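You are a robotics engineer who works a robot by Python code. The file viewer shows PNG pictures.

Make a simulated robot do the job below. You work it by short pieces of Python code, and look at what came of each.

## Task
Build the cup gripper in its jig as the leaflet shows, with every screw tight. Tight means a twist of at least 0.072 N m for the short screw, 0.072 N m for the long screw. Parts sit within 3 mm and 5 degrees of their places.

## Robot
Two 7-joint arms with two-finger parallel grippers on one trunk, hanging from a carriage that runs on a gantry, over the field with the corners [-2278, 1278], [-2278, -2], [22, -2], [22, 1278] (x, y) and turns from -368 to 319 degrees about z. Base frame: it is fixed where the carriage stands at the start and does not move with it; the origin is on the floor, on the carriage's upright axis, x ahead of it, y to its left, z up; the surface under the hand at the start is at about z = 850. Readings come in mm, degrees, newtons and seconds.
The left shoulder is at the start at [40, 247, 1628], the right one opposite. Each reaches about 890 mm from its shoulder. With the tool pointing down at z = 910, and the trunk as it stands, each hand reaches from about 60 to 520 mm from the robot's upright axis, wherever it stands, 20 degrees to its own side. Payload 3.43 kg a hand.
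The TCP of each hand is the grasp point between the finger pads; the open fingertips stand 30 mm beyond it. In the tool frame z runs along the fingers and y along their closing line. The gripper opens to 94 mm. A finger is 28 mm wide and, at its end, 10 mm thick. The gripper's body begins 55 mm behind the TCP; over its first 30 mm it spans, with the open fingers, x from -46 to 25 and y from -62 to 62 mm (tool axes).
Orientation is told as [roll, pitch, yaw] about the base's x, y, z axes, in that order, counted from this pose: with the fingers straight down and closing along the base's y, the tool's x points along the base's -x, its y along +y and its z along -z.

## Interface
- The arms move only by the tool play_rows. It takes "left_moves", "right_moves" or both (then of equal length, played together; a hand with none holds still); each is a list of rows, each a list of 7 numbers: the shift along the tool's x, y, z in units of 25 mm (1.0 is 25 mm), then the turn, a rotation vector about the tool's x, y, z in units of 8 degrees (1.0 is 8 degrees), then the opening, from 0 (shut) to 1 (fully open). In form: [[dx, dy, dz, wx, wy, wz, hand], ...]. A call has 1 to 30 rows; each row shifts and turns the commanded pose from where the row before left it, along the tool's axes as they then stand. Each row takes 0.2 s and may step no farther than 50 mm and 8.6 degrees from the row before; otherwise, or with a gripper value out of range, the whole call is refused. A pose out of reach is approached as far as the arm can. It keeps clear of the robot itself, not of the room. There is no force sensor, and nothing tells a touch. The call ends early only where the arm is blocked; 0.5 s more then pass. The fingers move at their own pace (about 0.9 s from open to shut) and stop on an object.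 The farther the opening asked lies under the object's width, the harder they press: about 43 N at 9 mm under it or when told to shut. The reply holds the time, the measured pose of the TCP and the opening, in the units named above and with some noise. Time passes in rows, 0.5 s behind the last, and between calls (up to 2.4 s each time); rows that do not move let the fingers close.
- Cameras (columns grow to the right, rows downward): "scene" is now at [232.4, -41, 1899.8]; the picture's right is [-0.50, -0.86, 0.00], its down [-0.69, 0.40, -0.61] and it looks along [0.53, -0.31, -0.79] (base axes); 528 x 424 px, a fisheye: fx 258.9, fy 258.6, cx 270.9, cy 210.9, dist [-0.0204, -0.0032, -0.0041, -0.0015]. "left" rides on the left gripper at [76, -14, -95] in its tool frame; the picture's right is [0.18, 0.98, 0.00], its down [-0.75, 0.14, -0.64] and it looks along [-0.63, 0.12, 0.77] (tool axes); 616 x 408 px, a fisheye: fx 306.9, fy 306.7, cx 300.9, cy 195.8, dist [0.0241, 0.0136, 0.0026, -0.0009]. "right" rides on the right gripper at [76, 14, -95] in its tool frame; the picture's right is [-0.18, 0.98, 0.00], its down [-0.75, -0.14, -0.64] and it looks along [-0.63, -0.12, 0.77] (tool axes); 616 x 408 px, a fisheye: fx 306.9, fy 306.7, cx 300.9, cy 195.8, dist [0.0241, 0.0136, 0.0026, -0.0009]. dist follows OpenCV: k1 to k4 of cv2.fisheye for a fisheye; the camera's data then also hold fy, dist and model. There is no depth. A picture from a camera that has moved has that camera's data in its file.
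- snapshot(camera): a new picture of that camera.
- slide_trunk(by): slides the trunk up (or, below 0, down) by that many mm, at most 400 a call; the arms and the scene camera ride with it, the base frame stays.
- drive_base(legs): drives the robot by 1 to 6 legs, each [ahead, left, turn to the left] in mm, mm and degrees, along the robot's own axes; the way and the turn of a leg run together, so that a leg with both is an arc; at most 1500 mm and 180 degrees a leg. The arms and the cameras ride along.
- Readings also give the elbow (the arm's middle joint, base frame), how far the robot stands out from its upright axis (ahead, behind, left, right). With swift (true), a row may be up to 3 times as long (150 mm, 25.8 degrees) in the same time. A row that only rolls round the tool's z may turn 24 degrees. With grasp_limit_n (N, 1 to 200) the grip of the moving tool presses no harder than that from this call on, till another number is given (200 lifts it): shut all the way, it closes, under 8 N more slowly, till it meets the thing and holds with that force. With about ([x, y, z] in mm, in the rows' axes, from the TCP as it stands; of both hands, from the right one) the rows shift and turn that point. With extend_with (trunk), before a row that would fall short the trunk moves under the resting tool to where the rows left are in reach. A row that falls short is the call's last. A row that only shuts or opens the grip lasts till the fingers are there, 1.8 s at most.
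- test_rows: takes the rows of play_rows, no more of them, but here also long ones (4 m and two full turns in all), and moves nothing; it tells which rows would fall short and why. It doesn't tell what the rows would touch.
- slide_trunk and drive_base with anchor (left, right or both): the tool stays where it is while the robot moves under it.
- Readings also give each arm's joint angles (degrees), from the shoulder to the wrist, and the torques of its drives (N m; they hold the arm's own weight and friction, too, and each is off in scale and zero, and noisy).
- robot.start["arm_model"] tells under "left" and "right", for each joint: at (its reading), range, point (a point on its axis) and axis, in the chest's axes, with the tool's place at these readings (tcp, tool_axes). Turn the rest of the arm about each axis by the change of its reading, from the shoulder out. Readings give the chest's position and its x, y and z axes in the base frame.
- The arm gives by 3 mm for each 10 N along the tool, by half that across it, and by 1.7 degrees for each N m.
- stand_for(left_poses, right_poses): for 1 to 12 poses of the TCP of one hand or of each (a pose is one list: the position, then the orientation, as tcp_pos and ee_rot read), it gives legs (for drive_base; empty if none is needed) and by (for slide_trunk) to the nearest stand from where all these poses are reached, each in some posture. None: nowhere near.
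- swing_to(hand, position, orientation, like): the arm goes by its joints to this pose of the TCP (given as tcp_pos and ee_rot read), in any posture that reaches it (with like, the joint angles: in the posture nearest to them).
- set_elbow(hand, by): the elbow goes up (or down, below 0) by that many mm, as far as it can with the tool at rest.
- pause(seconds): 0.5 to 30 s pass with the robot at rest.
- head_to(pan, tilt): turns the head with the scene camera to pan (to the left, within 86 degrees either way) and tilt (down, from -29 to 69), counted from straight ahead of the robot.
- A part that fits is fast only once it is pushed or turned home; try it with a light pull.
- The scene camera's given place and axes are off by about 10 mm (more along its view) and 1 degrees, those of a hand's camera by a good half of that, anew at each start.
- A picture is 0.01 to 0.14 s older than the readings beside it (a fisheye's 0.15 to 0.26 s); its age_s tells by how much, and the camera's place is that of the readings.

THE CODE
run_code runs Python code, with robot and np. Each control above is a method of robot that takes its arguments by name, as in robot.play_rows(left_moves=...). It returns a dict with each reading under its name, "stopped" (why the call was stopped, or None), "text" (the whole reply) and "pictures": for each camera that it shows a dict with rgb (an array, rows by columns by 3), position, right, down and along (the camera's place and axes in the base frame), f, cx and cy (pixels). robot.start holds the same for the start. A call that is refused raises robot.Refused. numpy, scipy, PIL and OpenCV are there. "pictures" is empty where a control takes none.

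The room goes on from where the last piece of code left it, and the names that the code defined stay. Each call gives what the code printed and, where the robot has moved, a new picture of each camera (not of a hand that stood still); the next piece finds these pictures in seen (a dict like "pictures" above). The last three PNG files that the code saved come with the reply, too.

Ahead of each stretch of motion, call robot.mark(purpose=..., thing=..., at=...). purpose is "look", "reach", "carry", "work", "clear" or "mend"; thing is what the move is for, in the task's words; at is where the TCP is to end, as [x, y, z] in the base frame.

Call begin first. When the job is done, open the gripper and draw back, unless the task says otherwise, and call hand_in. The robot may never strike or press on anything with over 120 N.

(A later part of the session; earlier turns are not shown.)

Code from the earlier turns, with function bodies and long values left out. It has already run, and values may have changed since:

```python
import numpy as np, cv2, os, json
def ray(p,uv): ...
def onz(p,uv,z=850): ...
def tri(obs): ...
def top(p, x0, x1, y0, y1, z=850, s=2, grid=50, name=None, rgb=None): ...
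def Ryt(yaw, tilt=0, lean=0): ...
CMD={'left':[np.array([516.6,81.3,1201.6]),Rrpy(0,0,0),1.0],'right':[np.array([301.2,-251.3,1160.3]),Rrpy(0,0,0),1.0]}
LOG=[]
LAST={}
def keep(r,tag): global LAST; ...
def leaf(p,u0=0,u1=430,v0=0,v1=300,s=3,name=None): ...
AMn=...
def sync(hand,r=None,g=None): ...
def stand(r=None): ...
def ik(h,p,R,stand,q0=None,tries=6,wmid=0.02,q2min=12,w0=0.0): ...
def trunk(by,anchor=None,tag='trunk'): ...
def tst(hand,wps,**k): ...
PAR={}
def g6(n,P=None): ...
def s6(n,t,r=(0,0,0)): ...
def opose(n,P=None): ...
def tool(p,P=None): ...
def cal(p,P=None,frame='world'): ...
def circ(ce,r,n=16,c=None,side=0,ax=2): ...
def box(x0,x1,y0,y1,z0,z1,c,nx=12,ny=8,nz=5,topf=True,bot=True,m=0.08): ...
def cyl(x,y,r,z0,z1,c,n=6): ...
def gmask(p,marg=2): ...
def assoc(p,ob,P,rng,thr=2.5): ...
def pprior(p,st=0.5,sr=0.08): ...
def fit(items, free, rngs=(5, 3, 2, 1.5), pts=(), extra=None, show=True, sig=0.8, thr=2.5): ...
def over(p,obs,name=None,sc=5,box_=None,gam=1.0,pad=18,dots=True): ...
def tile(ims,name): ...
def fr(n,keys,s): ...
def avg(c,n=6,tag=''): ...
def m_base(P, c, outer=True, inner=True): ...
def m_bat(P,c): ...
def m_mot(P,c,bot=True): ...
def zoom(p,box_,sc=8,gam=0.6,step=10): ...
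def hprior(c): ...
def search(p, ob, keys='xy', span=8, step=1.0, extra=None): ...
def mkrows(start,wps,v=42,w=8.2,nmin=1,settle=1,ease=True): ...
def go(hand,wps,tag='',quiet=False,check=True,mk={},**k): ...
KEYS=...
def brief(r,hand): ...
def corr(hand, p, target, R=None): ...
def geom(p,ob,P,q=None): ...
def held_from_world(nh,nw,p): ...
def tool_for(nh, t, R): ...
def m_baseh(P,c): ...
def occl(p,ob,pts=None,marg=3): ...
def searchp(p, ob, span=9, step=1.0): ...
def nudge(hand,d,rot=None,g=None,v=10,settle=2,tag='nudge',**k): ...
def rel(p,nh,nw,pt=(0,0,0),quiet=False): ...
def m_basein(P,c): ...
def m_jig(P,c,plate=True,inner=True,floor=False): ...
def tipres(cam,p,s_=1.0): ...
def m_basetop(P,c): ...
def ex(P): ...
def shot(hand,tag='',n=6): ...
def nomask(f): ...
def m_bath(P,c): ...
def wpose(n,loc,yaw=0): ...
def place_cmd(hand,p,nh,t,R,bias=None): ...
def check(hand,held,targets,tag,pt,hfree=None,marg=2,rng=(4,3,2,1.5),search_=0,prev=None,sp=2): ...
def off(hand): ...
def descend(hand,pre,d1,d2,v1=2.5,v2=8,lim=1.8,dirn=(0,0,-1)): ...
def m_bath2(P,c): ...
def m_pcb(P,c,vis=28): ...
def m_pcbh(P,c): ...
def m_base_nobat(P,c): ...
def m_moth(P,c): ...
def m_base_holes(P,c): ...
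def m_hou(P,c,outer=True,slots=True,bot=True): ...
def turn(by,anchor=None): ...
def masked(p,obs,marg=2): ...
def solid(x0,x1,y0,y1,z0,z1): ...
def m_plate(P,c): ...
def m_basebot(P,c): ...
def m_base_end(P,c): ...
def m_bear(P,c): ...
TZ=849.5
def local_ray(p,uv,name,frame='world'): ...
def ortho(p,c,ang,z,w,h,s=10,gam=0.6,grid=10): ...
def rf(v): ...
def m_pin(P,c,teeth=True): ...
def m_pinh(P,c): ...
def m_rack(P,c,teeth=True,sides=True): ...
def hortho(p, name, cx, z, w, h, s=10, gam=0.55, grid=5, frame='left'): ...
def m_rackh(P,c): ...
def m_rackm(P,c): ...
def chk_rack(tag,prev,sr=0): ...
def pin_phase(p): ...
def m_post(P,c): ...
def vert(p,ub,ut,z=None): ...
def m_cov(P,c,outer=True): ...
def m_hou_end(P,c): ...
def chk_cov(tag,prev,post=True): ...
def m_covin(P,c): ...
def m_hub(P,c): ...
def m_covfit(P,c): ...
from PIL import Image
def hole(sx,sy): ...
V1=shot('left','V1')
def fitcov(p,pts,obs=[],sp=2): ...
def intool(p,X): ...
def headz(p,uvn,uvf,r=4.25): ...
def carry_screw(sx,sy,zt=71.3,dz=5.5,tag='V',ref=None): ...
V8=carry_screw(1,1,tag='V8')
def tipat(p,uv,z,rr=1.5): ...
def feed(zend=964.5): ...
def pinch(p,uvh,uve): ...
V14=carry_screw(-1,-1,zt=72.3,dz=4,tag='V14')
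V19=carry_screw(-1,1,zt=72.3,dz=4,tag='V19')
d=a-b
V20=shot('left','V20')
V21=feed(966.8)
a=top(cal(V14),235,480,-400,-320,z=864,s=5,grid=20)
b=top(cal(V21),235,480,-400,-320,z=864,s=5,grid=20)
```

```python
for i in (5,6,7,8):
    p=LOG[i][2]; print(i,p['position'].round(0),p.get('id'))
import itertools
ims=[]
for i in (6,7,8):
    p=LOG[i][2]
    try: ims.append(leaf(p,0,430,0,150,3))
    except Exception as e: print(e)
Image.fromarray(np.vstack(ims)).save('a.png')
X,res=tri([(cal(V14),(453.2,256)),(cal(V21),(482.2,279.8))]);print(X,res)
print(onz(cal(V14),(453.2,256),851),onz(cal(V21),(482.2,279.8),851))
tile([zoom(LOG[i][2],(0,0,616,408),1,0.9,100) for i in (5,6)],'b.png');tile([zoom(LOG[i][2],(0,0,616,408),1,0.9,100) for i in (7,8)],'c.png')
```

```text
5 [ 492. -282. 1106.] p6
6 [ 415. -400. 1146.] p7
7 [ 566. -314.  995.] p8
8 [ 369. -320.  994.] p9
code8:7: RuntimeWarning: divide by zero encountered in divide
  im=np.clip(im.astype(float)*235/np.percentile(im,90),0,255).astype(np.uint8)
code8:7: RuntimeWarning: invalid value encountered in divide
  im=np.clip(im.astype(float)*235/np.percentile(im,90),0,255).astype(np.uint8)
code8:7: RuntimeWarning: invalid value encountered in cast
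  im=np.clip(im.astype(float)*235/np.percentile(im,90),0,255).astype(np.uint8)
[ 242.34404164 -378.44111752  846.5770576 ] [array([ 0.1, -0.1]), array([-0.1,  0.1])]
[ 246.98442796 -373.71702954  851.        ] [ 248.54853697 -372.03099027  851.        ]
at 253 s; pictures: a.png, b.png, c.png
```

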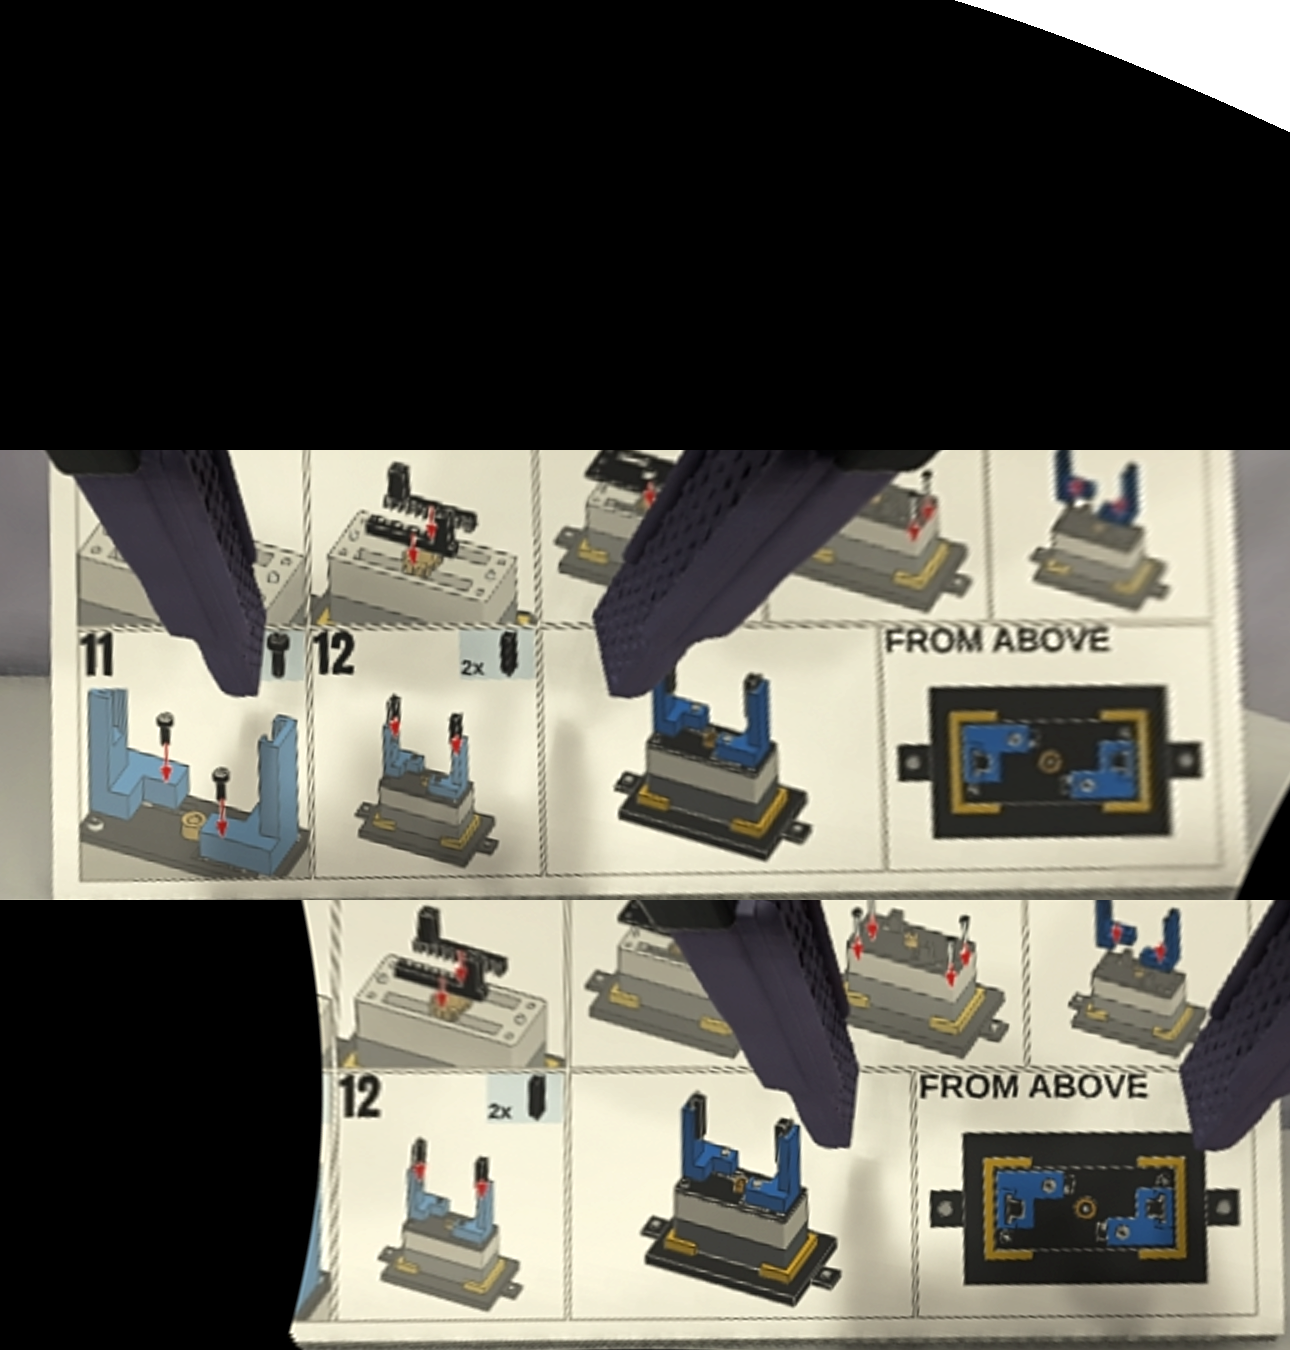

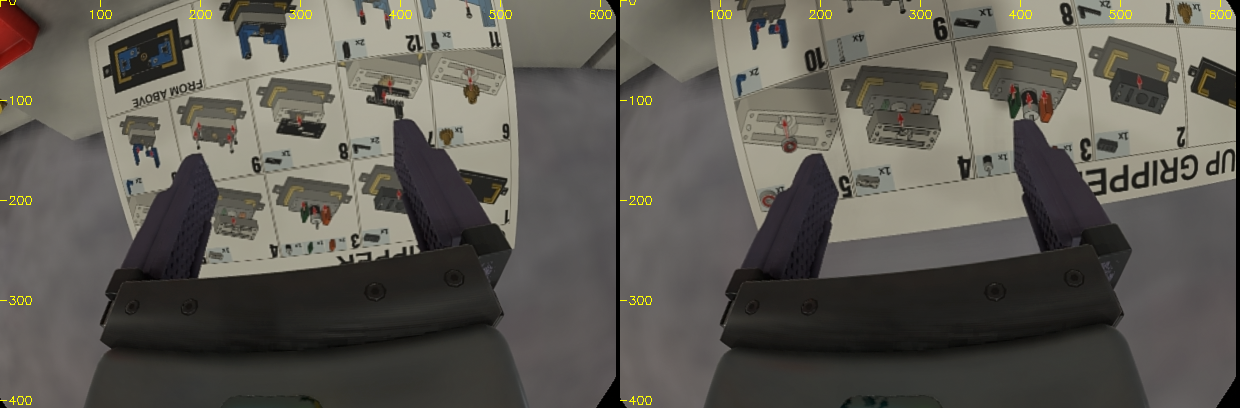

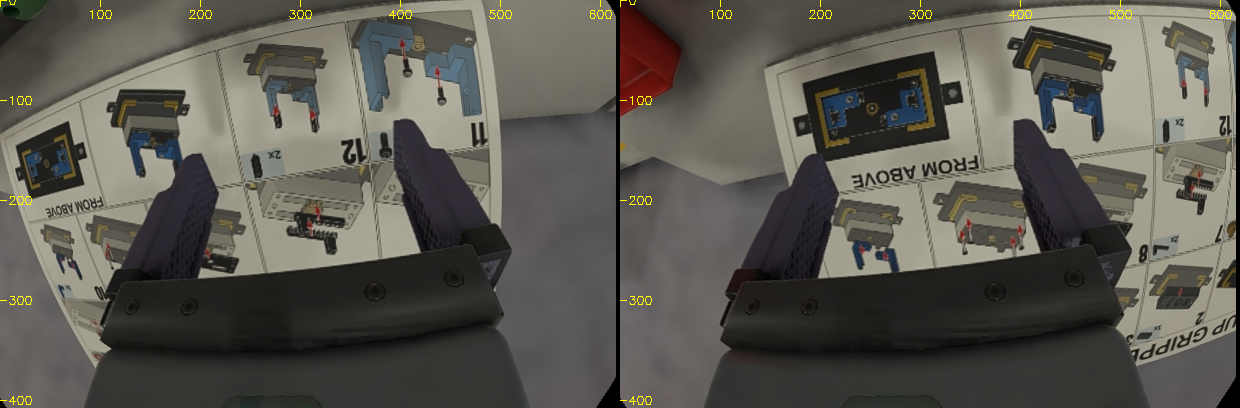

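```python
def revsil(s,r,dr,c):
    # silhouette points of a solid of revolution about z
    s,r,dr=map(np.asarray,(s,r,dr));rho=max(np.hypot(c[0],c[1]),1e-6);a0=np.arctan2(c[1],c[0]);k=(r+dr*(c[2]-s))/rho;ok=np.abs(k)<0.97;da=np.arccos(np.clip(k,-1,1));E=[]
    for sg in(1,-1):
        a=a0+sg*da;E.append((np.stack([r*np.cos(a),r*np.sin(a),s],1),np.stack([dr*np.cos(a),dr*np.sin(a),1+0*a],1),ok))
    return E
SST=[8,18,26,40,60,82,92]
PAR.update({'S.h':103.,'S.L':206.,'S.rs':3.,**{'S.r%d'%i:v for i,v in enumerate([12.5,12,13,16,16.5,16.5,16])}})
def m_sd(P,c,shaft=True,handle=True):
    E=[]
    if shaft: s=np.linspace(14,P['S.h']-8,14);E+=revsil(s,s*0+P['S.rs'],s*0,c)
    if handle:
        u=np.linspace(SST[0],SST[-1],24);rr=[P['S.r%d'%i] for i in range(7)];f=lambda u:np.interp(u,SST,rr)
        E+=revsil(P['S.h']+u,f(u),(f(u+1)-f(u-1))/2,c)
    return E
OSD=('sd0',lambda P,c:m_sd(P,c,False),'world')
tp=np.array([248,-372,851.]);en=np.array([450,-352,866.]);d=en-tp;d/=np.linalg.norm(d)
s6('sd0',tp,(0,np.degrees(np.arccos(d[2])),np.degrees(np.arctan2(d[1],d[0]))))
PS=[V14,V21,V1,V8,V19]
tile([over(p,[('sd0',m_sd,'world')],sc=3,gam=.7) for p in PS],'a.png')
```

```text
at 253 s; pictures: a.png
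```

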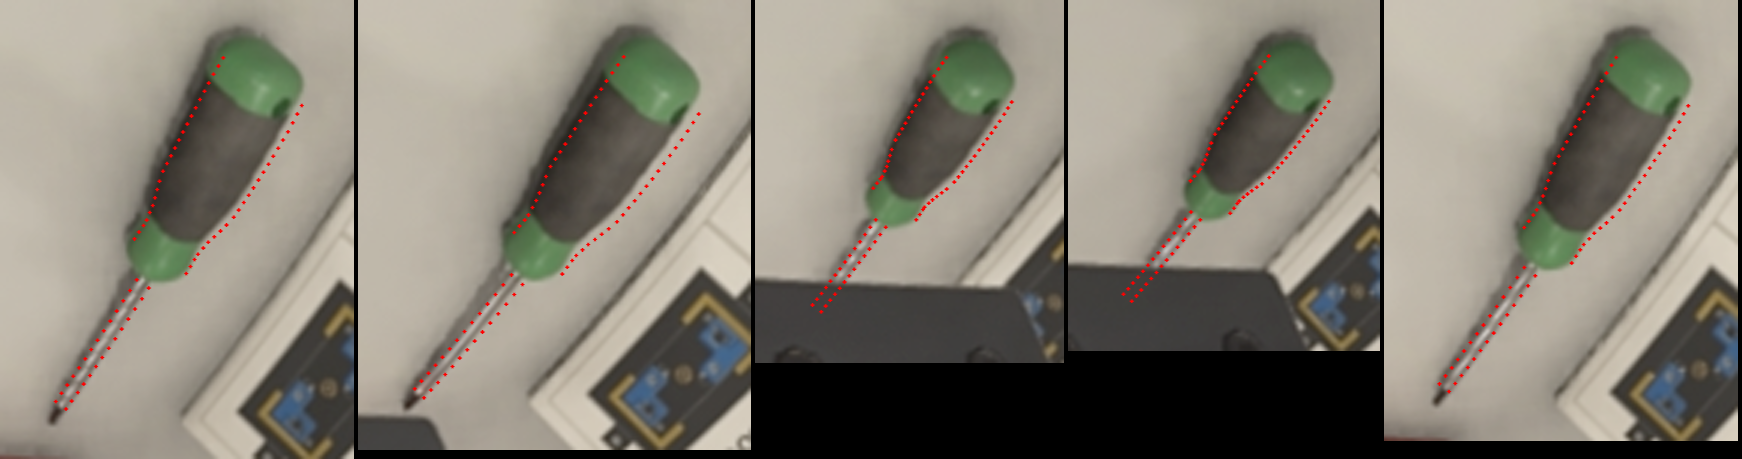

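```python
def m_sdfar(P,c):
    E=m_sd(P,c,False); 
    # keep the silhouette on the lit (upper) side only
    return [e for e in E if e[0][:,0].mean()<0]
obs=[(V14,(453.2,256)),(V21,(482.2,279.8))]
# green/black boundary ends, both sides
M={'V14':[(505.5,140),(530,153.5),(486,185.5),(502.5,195)],'V21':[(548.5,168),(572,185),(524,214),(538,224)]}
for n,p in (('V14',V14),('V21',V21)):
    q=cal(p);m=np.array(M[n])
    for a,b in ((0,1),(2,3)):
        da,db=ray(q,m[a]),ray(q,m[b]);dm=(da+db);dm/=np.linalg.norm(dm)
        for z in (865.5,) if a==0 else (860.5,):
            k=(z-q['position'][2])/dm[2];X=q['position']+k*dm;print(n,X.round(1),'dia',(np.linalg.norm(da-db)*k).round(1))
print(stand(),LAST['left_joint angles'],LAST['right_joint angles'],CMD['right'])
for hd in(-25,-10,0):
  for ch in(1550,1620,1680):
    out=[]
    for X in([552.5,-121.6,1110],[448.5,-85.7,1110],[525,-119,1130]):
        q,e,m,el=ik('left',X,Ryt(hd-20),(20,1,hd,ch),q0=[0,0,0,100,0,-100,0],tries=2);out.append((np.round(q).astype(int).tolist(),round(e,1)))
    print(hd,ch,out)
```

```text
V14 [ 433.9 -348.3  865.5] dia 29.4
V14 [ 373.1 -356.9  860.5] dia 22.3
V21 [ 434.3 -346.3  865.5] dia 29.5
V21 [ 372.6 -355.3  860.5] dia 19.7
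(20.7, 1.4, -45.25929181556758, 1476.6) [-11.5, -2.8, 4.5, 109.6, -13.9, -98.2, -126.2] [1.9, 37.8, -35.4, 139.7, 30.8, -98.2, 27.2] [array([ 148.8, -435.3, 1172.3]), array([[-0.47435752,  0.82403728,  0.30975396],
       [ 0.69278168,  0.566528  , -0.44620574],
       [-0.54317445,  0.00293082, -0.83961475]]), 1]
-25 1550 [([34, 4, -47, 71, 83, -115, -62], np.float64(12.0)), ([14, 10, -42, 101, 49, -112, -27], np.float64(0.0)), ([27, 4, -39, 83, 58, -113, -41], np.float64(0.0))]
-25 1620 [([45, 10, -45, 52, -81, -54, 89], np.float64(0.1)), ([15, 4, -44, 84, 79, -104, -56], np.float64(0.1)), ([29, 4, -49, 72, 84, -112, -60], np.float64(27.9))]
-25 1680 [([43, 7, -46, 42, -65, -52, 73], np.float64(0.0)), ([22, 10, -33, 72, -78, -69, 86], np.float64(0.0)), ([39, 9, -42, 54, -74, -58, 83], np.float64(0.0))]
-10 1550 [([70, 4, -88, 59, -72, -17, 121], np.float64(25.2)), ([29, 4, -66, 89, 76, -115, -31], np.float64(22.3)), ([37, 4, -67, 85, 80, -115, -35], np.float64(69.6))]
-10 1620 [([60, 4, -84, 54, -64, -25, 110], np.float64(34.3)), ([11, 4, -44, 90, -10, -88, 34], np.float64(41.5)), ([62, 4, -86, 59, -70, -24, 118], np.float64(23.7))]
-10 1680 [([52, 4, -79, 50, -54, -30, 98], np.float64(45.4)), ([49, 4, -81, 59, -68, -36, 114], np.float64(4.1)), ([54, 4, -81, 54, -61, -30, 106], np.float64(32.8))]
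0 1550 [([66, 4, -87, 68, -62, -21, 124], np.float64(66.7)), ([19, 4, -62, 98, 24, -96, 19], np.float64(65.9)), ([69, 4, -88, 72, -67, -20, 131], np.float64(57.4))]
0 1620 [([56, 4, -83, 63, -54, -28, 112], np.float64(74.8)), ([54, 4, -85, 72, -69, -33, 127], np.float64(32.3)), ([59, 4, -85, 67, -59, -28, 119], np.float64(63.5))]
0 1680 [([49, 4, -81, 59, -44, -31, 100], np.float64(85.4)), ([45, 4, -81, 65, -58, -39, 112], np.float64(38.5)), ([50, 4, -82, 62, -50, -33, 107], np.float64(71.7))]
at 253 s; pictures: none, as the robot has not moved
```

```python
print(AMn['left']['rng'].tolist(),AMn['right']['rng'].tolist())
def ikq(h,X,R,st,q0=None,tries=2):
    q,e,m,el=ik(h,X,R,st,q0=q0 if q0 is not None else [0,0,0,100,0,-100,0],tries=tries,q2min=3,wmid=0.01);return q,e,el
for hd in(-55,-45,-35,-25,-15):
  for ch in(1560,1620,1680):
    out=[]
    for X in([552.5,-121.6,1110],[448.5,-85.7,1110],[448.5,-121.6,1110],[525,-119,1130]):
        q,e,el=ikq('left',X,Ryt(hd-20),(20,1,hd,ch));out.append('%s %.0f'%(np.round(q).astype(int).tolist(),e))
    print(hd,ch,' '.join(out))
```

```text
[[-66.0, 170.0], [-23.0, 147.0], [-147.0, 147.0], [2.0, 144.0], [-84.0, 84.0], [-115.0, 115.0], [-172.0, 172.0]] [[-66.0, 170.0], [-23.0, 147.0], [-147.0, 147.0], [2.0, 144.0], [-84.0, 84.0], [-115.0, 115.0], [-172.0, 172.0]]
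-55 1560 [-1, 11, 4, 106, 34, -109, -57] 0 [-17, 14, -6, 123, 38, -108, -47] 0 [-12, 13, -9, 119, 35, -109, -42] 0 [-4, 11, 3, 113, 30, -112, -50] 0
-55 1620 [-1, 4, 8, 98, 31, -99, -59] 0 [-17, 6, -3, 114, 40, -98, -54] 0 [-11, 11, -12, 109, 51, -100, -57] 0 [-5, 7, 3, 105, 34, -103, -57] 0
-55 1680 [3, 4, 25, 84, -57, -87, 12] 0 [-15, -3, 2, 103, 45, -87, -68] 0 [-12, -1, -1, 100, 36, -88, -55] 0 [-3, 1, 6, 94, 45, -92, -70] 0
-45 1560 [8, 9, -8, 98, 35, -108, -47] 0 [-8, 12, -15, 117, 32, -109, -34] 0 [-2, 11, -19, 112, 32, -109, -31] 0 [5, 10, -9, 106, 29, -112, -39] 0
-45 1620 [9, 6, -8, 87, 50, -99, -63] 0 [-10, 7, -12, 108, 32, -99, -39] 0 [-5, 6, -15, 104, 30, -99, -35] 0 [5, 8, -11, 96, 43, -103, -52] 0
-45 1680 [10, 6, 10, 76, -52, -85, 21] 0 [-11, 0, -3, 99, 12, -88, -29] 0 [-7, 1, -5, 95, -1, -89, -14] 0 [3, 1, -3, 88, 33, -91, -50] 0
-35 1560 [18, 6, -20, 88, 42, -107, -43] 0 [1, 10, -25, 109, 32, -109, -25] 0 [6, 8, -29, 104, 34, -109, -24] 0 [14, 7, -21, 96, 34, -111, -33] 0
-35 1620 [15, 0, -14, 80, 37, -96, -44] 0 [-2, 5, -20, 102, 26, -99, -26] 0 [3, 4, -24, 96, 31, -99, -26] 0 [12, 3, -19, 88, 39, -101, -40] 0
-35 1680 [17, 3, -3, 68, -37, -84, 19] 0 [-3, 1, -6, 91, -27, -88, 13] 0 [1, 0, -11, 87, -21, -88, 12] 0 [11, 0, -2, 78, -35, -90, 16] 0
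-25 1560 [25, -2, -28, 76, 46, -104, -39] 0 [10, 7, -35, 101, 36, -109, -21] 0 [15, 4, -39, 95, 41, -108, -21] 0 [23, 1, -32, 85, 44, -109, -33] 0
-25 1620 [30, -2, -9, 59, -67, -87, 55] 0 [8, 3, -34, 91, 47, -99, -33] 0 [10, -1, -34, 87, 38, -98, -25] 0 [18, -4, -24, 78, 33, -98, -28] 0
-25 1680 [29, 1, -19, 53, -45, -76, 40] 0 [5, 0, -17, 83, -26, -88, 23] 0 [13, 0, -20, 74, -48, -84, 48] 0 [24, 0, -15, 62, -55, -82, 49] 0
-15 1560 [25, -5, -35, 77, 17, -97, -3] 30 [17, 1, -45, 91, 44, -108, -19] 0 [20, -4, -46, 85, 45, -106, -19] 0 [37, -5, -53, 66, 83, -115, -53] 13
-15 1620 [49, -4, -42, 37, -70, -60, 80] 0 [11, -4, -35, 85, 27, -96, -11] 0 [13, -5, -37, 82, 11, -94, 7] 10 [44, -3, -37, 47, -81, -67, 91] 0
-15 1680 [44, -5, -42, 32, -52, -57, 63] 6 [17, -2, -27, 69, -51, -82, 57] 0 [29, -2, -40, 57, -63, -71, 79] 0 [43, -3, -44, 40, -64, -60, 77] 0
at 253 s; pictures: none, as the robot has not moved
```

```python
def handover(G,psi=-60,tilt=25,sg=125,sl=173,zg=20.5):
    RL=Ryt(psi,tilt);zl=RL[:,2];yl=RL[:,1];RG=np.stack([zl,np.cross(yl,zl),yl],1)
    G=np.array(G,float);return (G-zl*(sl-sg),RL),(G-yl*zg,RG)
for hd,ch in((-25,1580),(-25,1610),(-30,1610)):
    st=(20.7,1.4,hd,ch);print(st)
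    for X,R in(([371,-357,882],Ryt(6,4.3)),([365,-357,960],Ryt(6,4.3))):
        q,e,el=ikq('right',X,R,st);print('  pick',np.round(q).astype(int).tolist(),round(e,1))
    for G,psi in(([420,-170,1090],-60),([400,-140,1090],-60),([400,-150,1090],-70)):
        (a,A),(b,B)=handover(G,psi)
        q,e,el=ikq('right',b,B,st,q0=[0,10,0,90,0,0,0]);print('  giver',np.round(q).astype(int).tolist(),round(e,1),el.round(),end=' ')
        for k in(0,75):
            q,e,el=ikq('left',a-k*A[:,2],A,st);print(' L',np.round(q).astype(int).tolist(),round(e,1),end='')
        print()
```

```text
(20.7, 1.4, -25, 1580)
  pick [16, 4, -17, 49, -18, -58, 0] 0.0
  pick [10, 7, -12, 71, -34, -72, 13] 0.0
  giver [-1, 22, -40, 82, -13, 26, -15] 0.0 [ -75. -344. 1258.]  L [-4, 1, -23, 110, -27, -80, 15] 0.0 L [-1, 7, -40, 123, 39, -93, -32] 0.0
  giver [-5, 20, -40, 85, -13, 24, -18] 0.0 [ -93. -327. 1255.]  L [-10, 2, -22, 116, -24, -80, 11] 0.0 L [-8, 9, -37, 129, 30, -92, -26] 0.0
  giver [-10, 18, -40, 87, -3, 22, -19] 0.0 [-112. -303. 1252.]  L [-1, 0, -14, 109, -74, -77, 45] 0.0 L [-3, 7, -40, 125, 57, -97, -59] 0.0
(20.7, 1.4, -25, 1610)
  pick [22, 3, -22, 35, -18, -48, 3] 0.0
  pick [10, 4, -12, 65, -21, -68, 1] 0.0
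  giver [1, 19, -40, 74, -15, 30, -18] 0.0 [ -61. -333. 1283.]  L [-1, 6, -27, 105, -30, -74, 25] 0.0 L [-8, 2, -33, 120, 26, -87, -29] 0.0
  giver [-3, 19, -43, 78, -11, 29, -18] 0.0 [ -78. -325. 1282.]  L [-7, 9, -26, 111, -30, -74, 23] 0.0 L [-13, 5, -32, 126, 24, -86, -27] 0.0
  giver [-7, 17, -42, 80, -1, 27, -18] 0.0 [ -97. -301. 1279.]  L [-4, 4, -19, 108, -51, -73, 27] 0.0 L [-6, 1, -36, 121, 63, -91, -72] 0.0
(20.7, 1.4, -30, 1610)
  pick [30, -2, -27, 20, -17, -43, 1] 0.0
  pick [16, 4, -20, 59, -26, -66, 7] 0.0
  giver [6, 18, -49, 71, -12, 31, -14] 0.0 [ -60. -333. 1285.]  L [-4, 9, -24, 109, -31, -74, 28] 0.0 L [-9, 5, -32, 123, 33, -87, -31] 0.0
  giver [2, 18, -49, 75, -11, 29, -17] 0.0 [ -79. -320. 1282.]  L [-11, 10, -22, 115, -28, -74, 24] 0.0 L [-17, 6, -28, 129, 21, -85, -24] 0.0
  giver [-4, 15, -45, 77, -4, 27, -19] 0.0 [-101. -290. 1276.]  L [-9, 5, -14, 111, -49, -73, 25] 0.0 L [-9, 3, -33, 125, 64, -90, -71] 0.0
at 253 s; pictures: none, as the robot has not moved
```

```python
robot.mark(purpose='clear',thing='long screw',at=[450.,-84.,1085.])
trunk(118)
W1=shot('left','W1')
robot.mark(purpose='reach',thing='screwdriver',at=[371.,-357.,882.])
turn(20)
print(CMD)
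RP=Ryt(6,4.3)
(aL,RL),(bG,RG)=handover([410,-160,1090],-60)
for h,w in(('right',[([345,-360,1040],RP,.62),([368,-357,955],RP,.62)]),('left',[(aL-90*RL[:,2],RL,.62)])):
    print(h,tst(h,w))
```

```text
stand [  20.4    2.6  -25.3 1594.1] None None
{'left': [array([ 455.7,   67.3, 1084.6]), array([[ 0.94028669,  0.34037617,  0.00223518],
       [ 0.34037903, -0.94028773, -0.00104704],
       [ 0.00174533,  0.00174533, -0.99999695]]), 0.22], 'right': [array([ 290.7, -366.8, 1290. ]), array([[-0.68269555,  0.58135125,  0.44267088],
       [ 0.48876201,  0.81365139, -0.31477471],
       [-0.54317445,  0.00146541, -0.83961859]]), 1]}
right (12, 'every row is in reach')
left (16, 'every row is in reach')
at 256 s; pictures: scene, right, left
```

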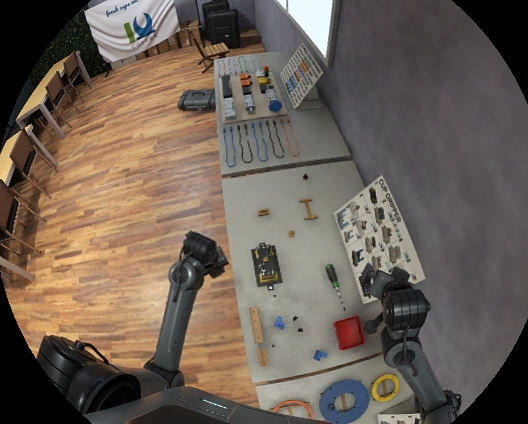

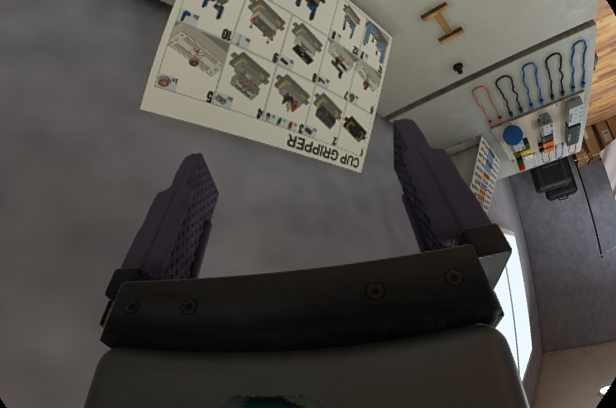

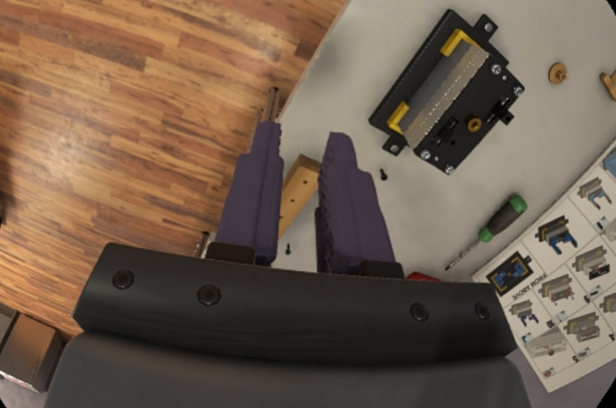

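```python
def go2(wl,wr,tag='',mkl={},mkr={},delay=(0,0),**k):
    rl,el=mkrows(CMD['left'],wl,**mkl);rr,er=mkrows(CMD['right'],wr,**mkr)
    z=lambda g:[0.,0.,0.,0.,0.,0.,float(g)]
    rl=[z(CMD['left'][2])]*delay[0]+rl;rr=[z(CMD['right'][2])]*delay[1]+rr
    n=max(len(rl),len(rr));rl+=[z(el[2])]*(n-len(rl));rr+=[z(er[2])]*(n-len(rr));assert n<=30,n
    t=robot.test_rows(left_moves=rl,right_moves=rr)['text']
    if 'every row is in reach' not in t or 'short' in t: raise RuntimeError(t)
    r=robot.play_rows(left_moves=rl,right_moves=rr,**k);keep(r,tag);odd=[x for x in r if x not in KEYS]
    if r['stopped'] or odd:
        print('NOTE',r['stopped'],{x:r[x] for x in odd})
        if r['stopped'] or any('short' in x for x in odd): sync('left',g=el[2]);sync('right',g=er[2]);raise RuntimeError('ended early')
    CMD['left'],CMD['right']=el,er;brief(r,'left');brief(r,'right');return r
WL=shot('left','WL')
go('right',[([345,-360,1040],RP,.62),([368,-357,950],RP,.62)],'sd1',mk=dict(settle=2))
W2=shot('right','W2');WL2=shot('left','WL2')
over(W2,[('sd0',m_sd,'world')],'a.png',sc=2,gam=.7,box_=(0,0,616,408))
Image.fromarray(zoom(WL2,(400,120,600,320),4,0.7,20)).save('b.png')
```

```text
right t 258.9 pos [366.7, -356.2, 949.5] rot [0.2, -4.5, 6.3] gap 58.0 | off [-1.3  0.8 -0.5] [ 0.2 -0.2  0.3] q [8, -7, -3, 67, 13, -70, -40] chest 1594.0
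at 259 s; pictures: scene, right, a.png, b.png
```

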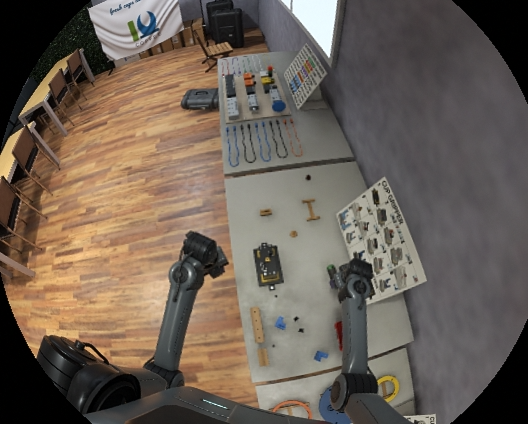

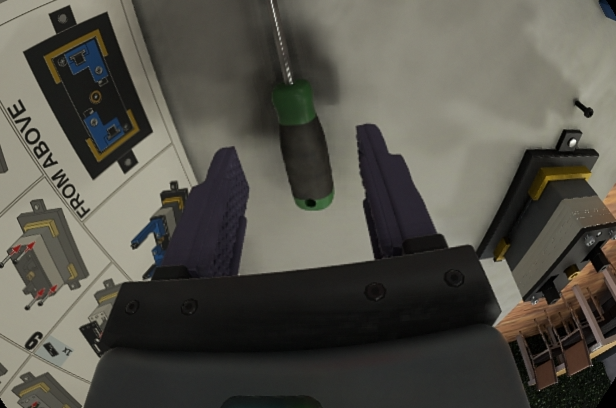

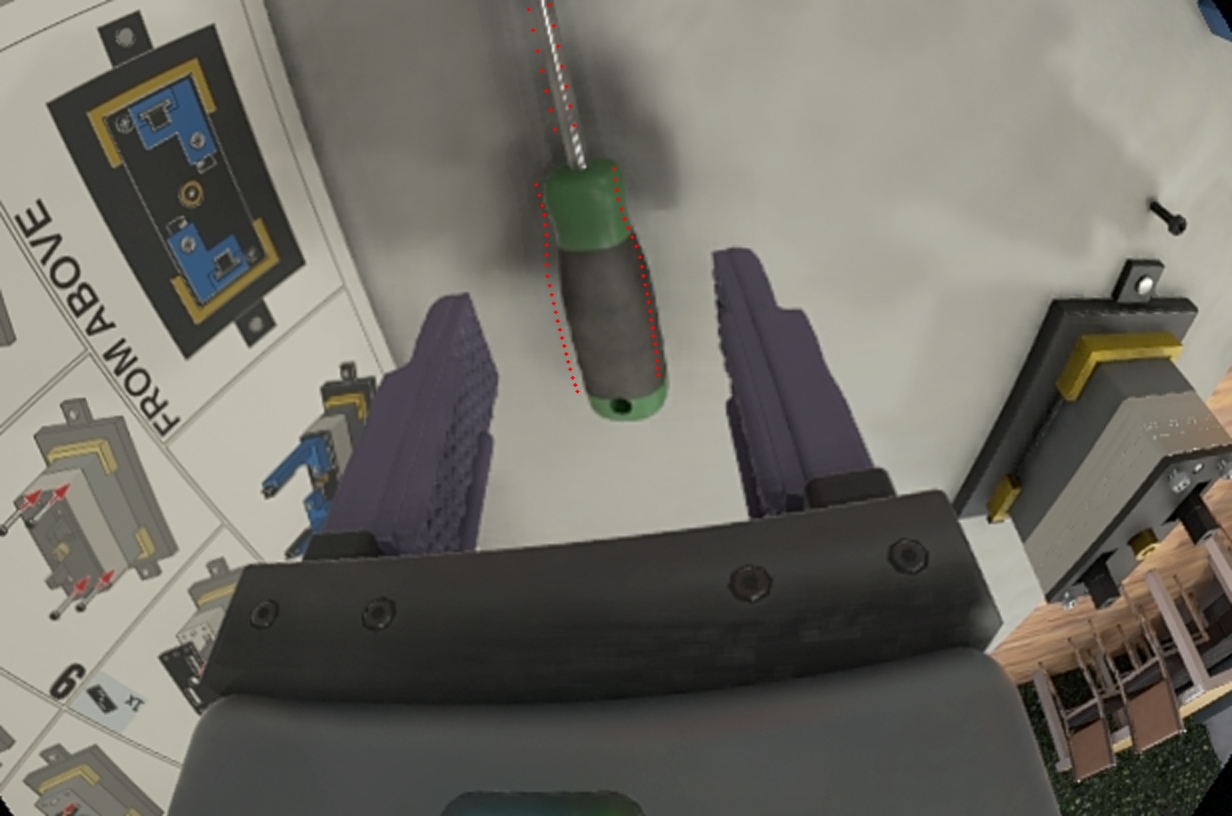

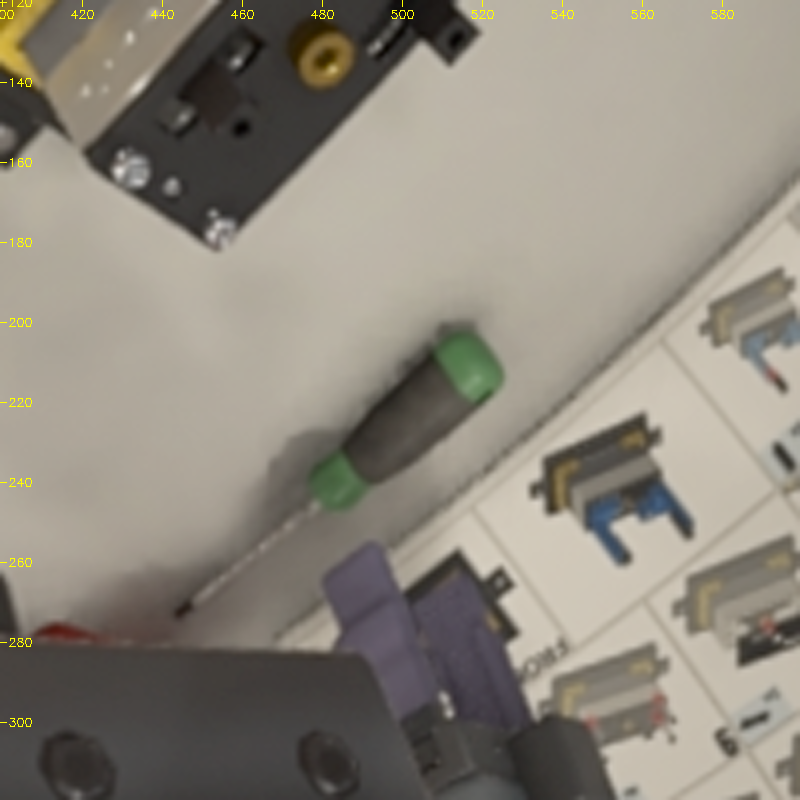

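```python
def m_sdh(P,c): return m_sd(P,c,False)
def m_sdb(P,c):
    # colour borders and the front rim
    E=[]
    for s,r in((P['S.b1'],np.interp(P['S.b1']-P['S.h'],SST,[P['S.r%d'%i] for i in range(7)])),(P['S.b2'],P['S.r5'])): 
        Pp,T,v=circ((0,0,s),r,24);d=c-Pp;N=(Pp-[0,0,s])/r;v=np.sum(d*N,1)/np.linalg.norm(d,axis=1)>0.3;E.append((Pp,T,v))
    return E
PAR.update({'S.b1':126.,'S.b2':188.,'S.h':103.,**{'S.r%d'%i:v for i,v in enumerate([11.5,10.8,11.5,14,14.8,14.8,14.6])}})
tp=np.array([248,-372,851.]);en=np.array([434,-347.3,864.3]);d=en-tp;d/=np.linalg.norm(d)
s6('sd0',tp,(0,np.degrees(np.arccos(d[2])),np.degrees(np.arctan2(d[1],d[0]))))
def ex_sd(P):
    t,R=opose('sd0',P);return np.array([(t[2]-850.5)/0.5,((t+R[:,2]*190)[2]-TZ-P['S.r5'])/0.5])
free={**fr('sd0','xyz',4),**fr('sd0','bc',2),'S.b1':4,'S.b2':4,**{'S.r%d'%i:1.5 for i in range(7)},**pprior(W2,2.5,0.3)}
OB=('sd0',m_sdb,'world');OSH=('sd0',m_sdh,'world');OSF=('sd0',m_sdfar,'world')
fit([(W2,[OSH,OB])]+[(p,[OSF,OB]) for p in(V14,V21,V1,V8,WL2)],free,rngs=(5,3,2,1.5),extra=ex_sd,pts=[(V14,np.array((453.2,256)),'sd0',(0,0,0)),(V21,np.array((482.2,279.8)),'sd0',(0,0,0))])
tile([over(p,[('sd0',m_sd,'world'),OB],sc=4,gam=.7) for p in (W2,V14,V1,WL2)],'a.png')
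t,R=opose('sd0');print([ (s,intool(W2,t+R[:,2]*s).round(1)) for s in (0,103,125,190)])
```

```text
p116:sd0 n47 0.25; p116:sd0 n10 0.58; p106:sd0 n24 0.16; p106:sd0 n17 0.18; p113:sd0 n23 1.24; p113:sd0 n18 0.48; p93:sd0 n24 0.11; p93:sd0 n18 0.22; p100:sd0 n23 0.24; p100:sd0 n16 0.30; p117:sd0 n24 0.19; p117:sd0 n18 1.26; p106:sd0 n2 0.71; p113:sd0 n2 0.32; extra n2 0.40;
  sd0 x=247.62(0.69) y=-373.07(0.66) z=850.68(0.43) b=85.69(0.17) c=6.81(0.23)
  S b1=129.13(0.87) b2=191.19(0.89) r0=12.29(0.49) r1=11.97(0.37) r2=11.82(0.30) r3=14.67(0.28) r4=16.12(0.25) r5=15.79(0.24) r6=15.72(0.35)
  p116 0.16 -1.05 -2.45 -0.03 0.03 0.11
[(0, array([128.3,  -3. ,  86.4])), (103, array([25.3, -2.2, 86.5])), (125, array([ 3.3, -2. , 86.5])), (190, array([-61.7,  -1.5,  86.6]))]
at 259 s; pictures: a.png
```

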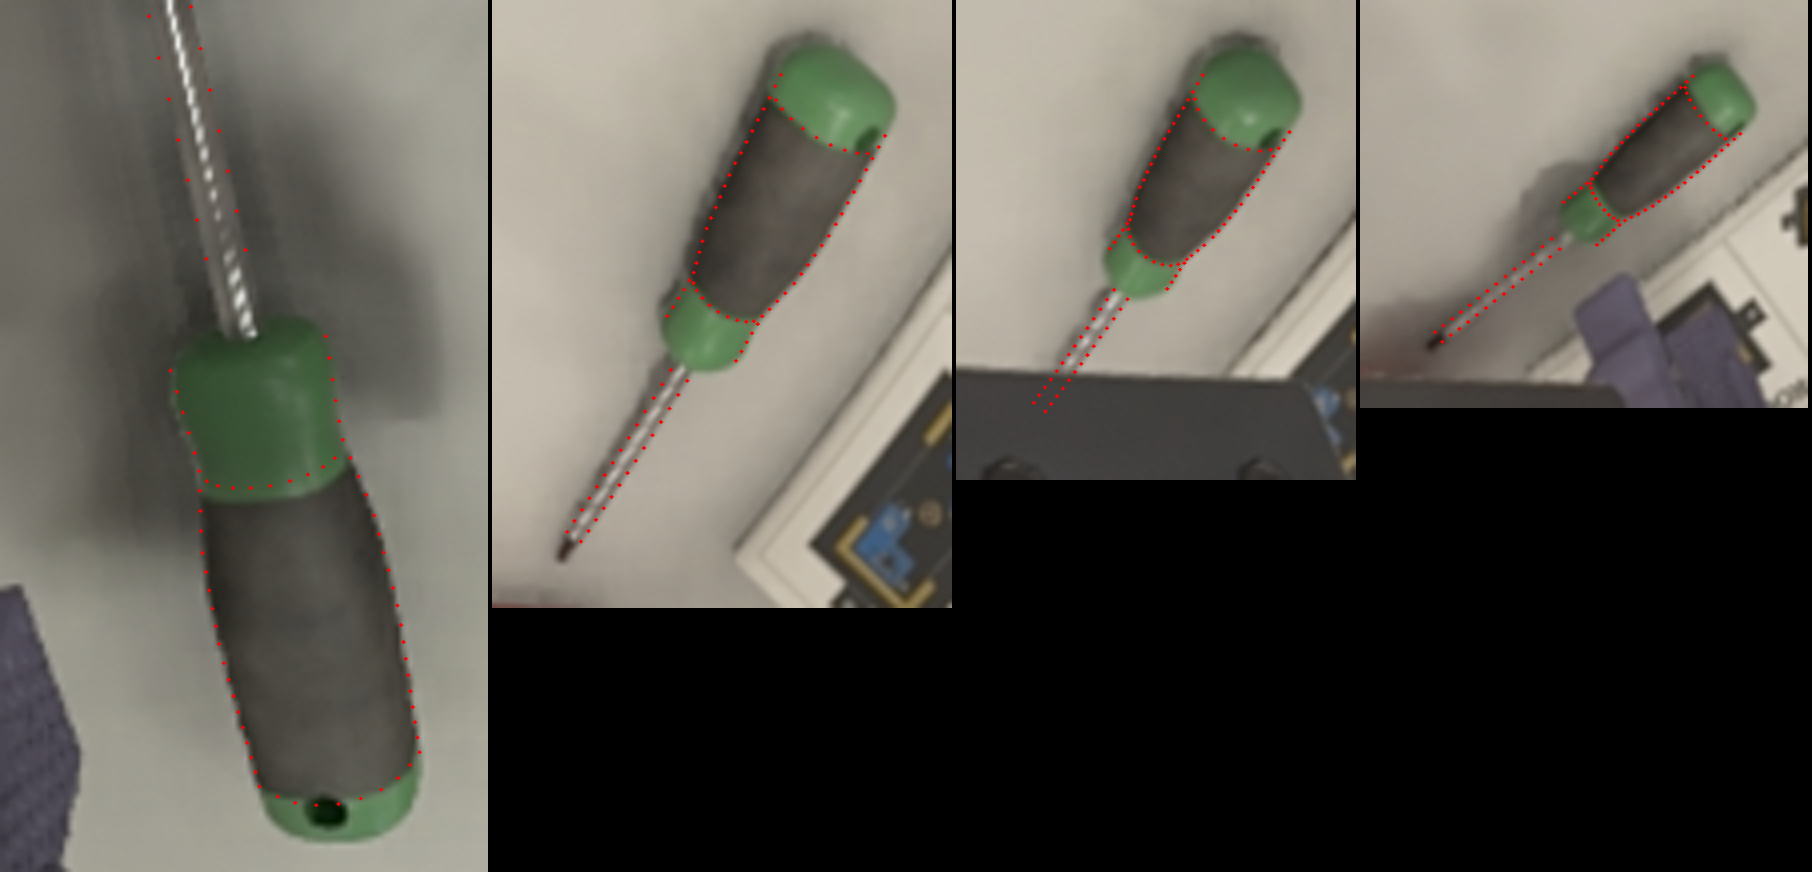

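```python
c=CMD['right'][0];RP=Ryt(6.4,4.3)
a=c+RP@np.array([1.8,-2.0,0])
go('right',[(a+RP[:,2]*50,RP,.46,25),(a+RP[:,2]*65.3,RP,.46,8)],'sd2',mk=dict(settle=0));print(LAST['right_joint torques'])
go('right',[(None,None,0)],mk=dict(settle=1),check=False);print(LAST['right_joint torques'])
W3=shot('right','W3');WL3=shot('left','WL3')
s6(W3['id'],g6(W2['id'])[0])
over(W3,[('sd0',m_sd,'world'),OB],'a.png',sc=3,gam=.7,box_=(150,0,450,300))
Image.fromarray(zoom(WL3,(420,160,560,300),6,0.7,20)).save('b.png')
```

```text
right t 260.5 pos [370.0, -356.7, 884.2] rot [0.2, -4.5, 6.3] gap 43.0 | off [-1.3  1.9 -0.5] [ 0.2 -0.2 -0.1] q [15, -7, 1, 46, 9, -57, -38] chest 1594.1
[14.7, -2.61, -0.31, 6.68, 0.0, -0.07, 0.05]
right t 261.7 pos [369.9, -356.6, 884.0] rot [0.3, -4.5, 6.6] gap 27.9 | off [-1.4  2.  -0.7] [ 0.3 -0.2  0.2] q [15, -7, 0, 46, 8, -57, -38] chest 1594.1
[14.41, -2.03, -0.39, 6.78, 0.02, 0.06, 0.01]
at 262 s; pictures: scene, right, a.png, b.png
```

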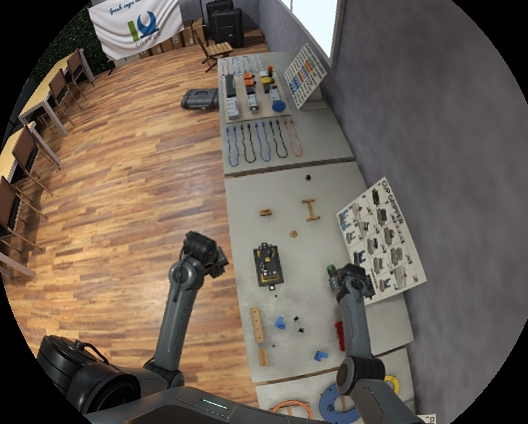

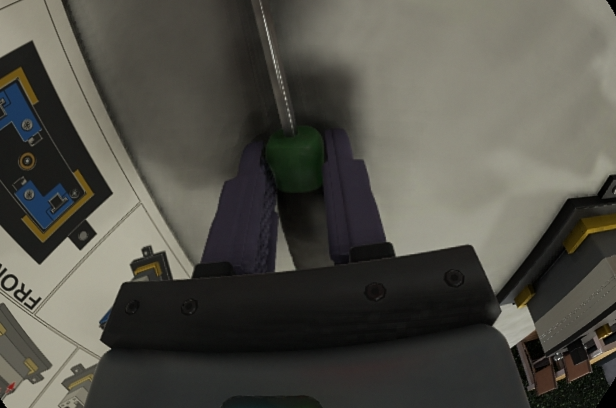

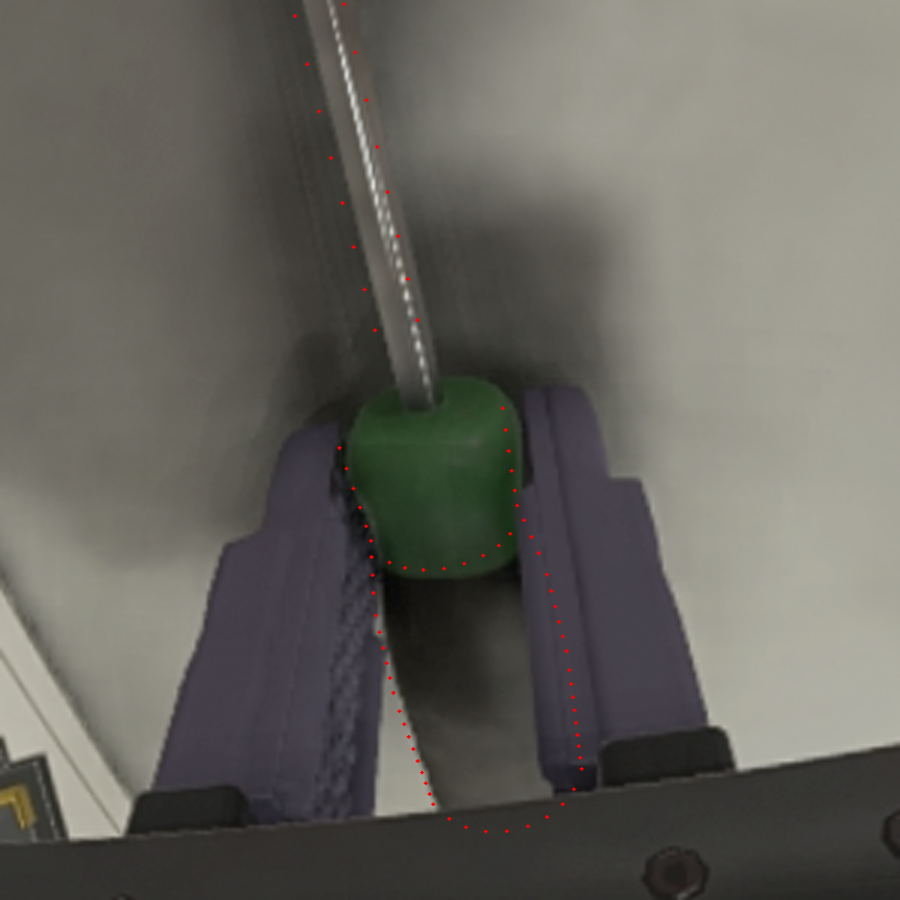

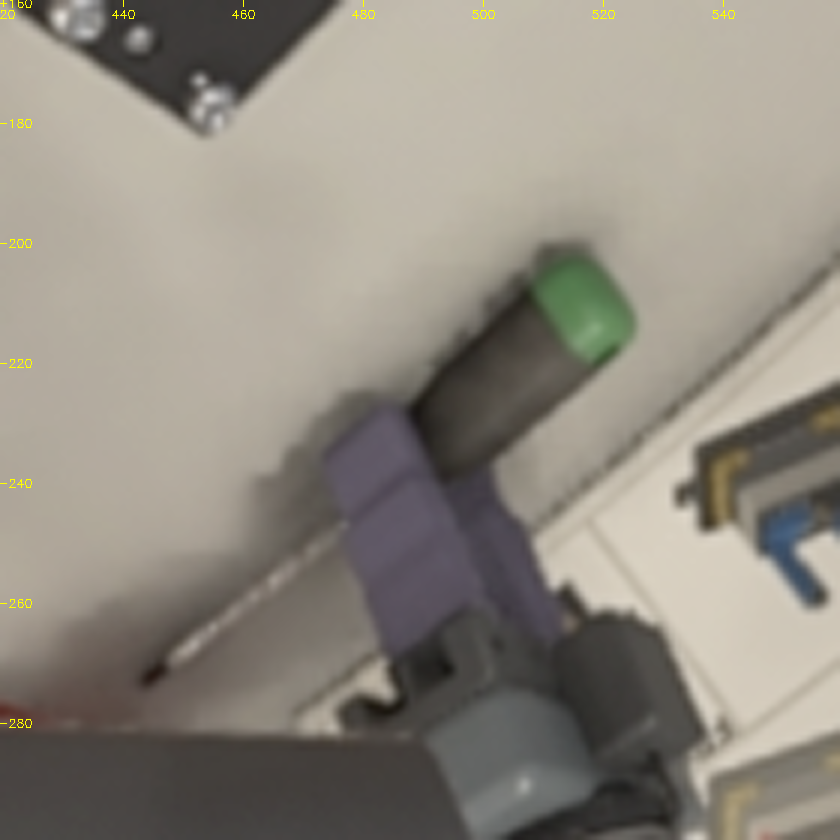

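```python
SDPICK=[CMD['right'][0].copy(),CMD['right'][1].copy()]
robot.mark(purpose='carry',thing='screwdriver',at=[float(x) for x in bG])
c=CMD['right'][0]
go('right',[(c+[0,1,20],RP,0,12),(c+[4,22,85],RP,0,30)],'sd3',mk=dict(settle=2))
W4=shot('right','W4');WL4=shot('left','WL4')
tile([zoom(W3,(220,0,380,280),3,0.7,20),zoom(W4,(220,0,380,280),3,0.7,20)],'a.png')
Image.fromarray(zoom(WL4,(440,170,616,330),6,0.7,20)).save('b.png')
```

```text
right t 263.6 pos [375.0, -335.0, 969.0] rot [0.2, -4.5, 6.6] gap 27.9 | off [-0.3  1.6 -0.7] [ 0.2 -0.2  0.2] q [6, -8, -7, 71, 17, -74, -40] chest 1593.9
at 264 s; pictures: scene, right, a.png, b.png
```

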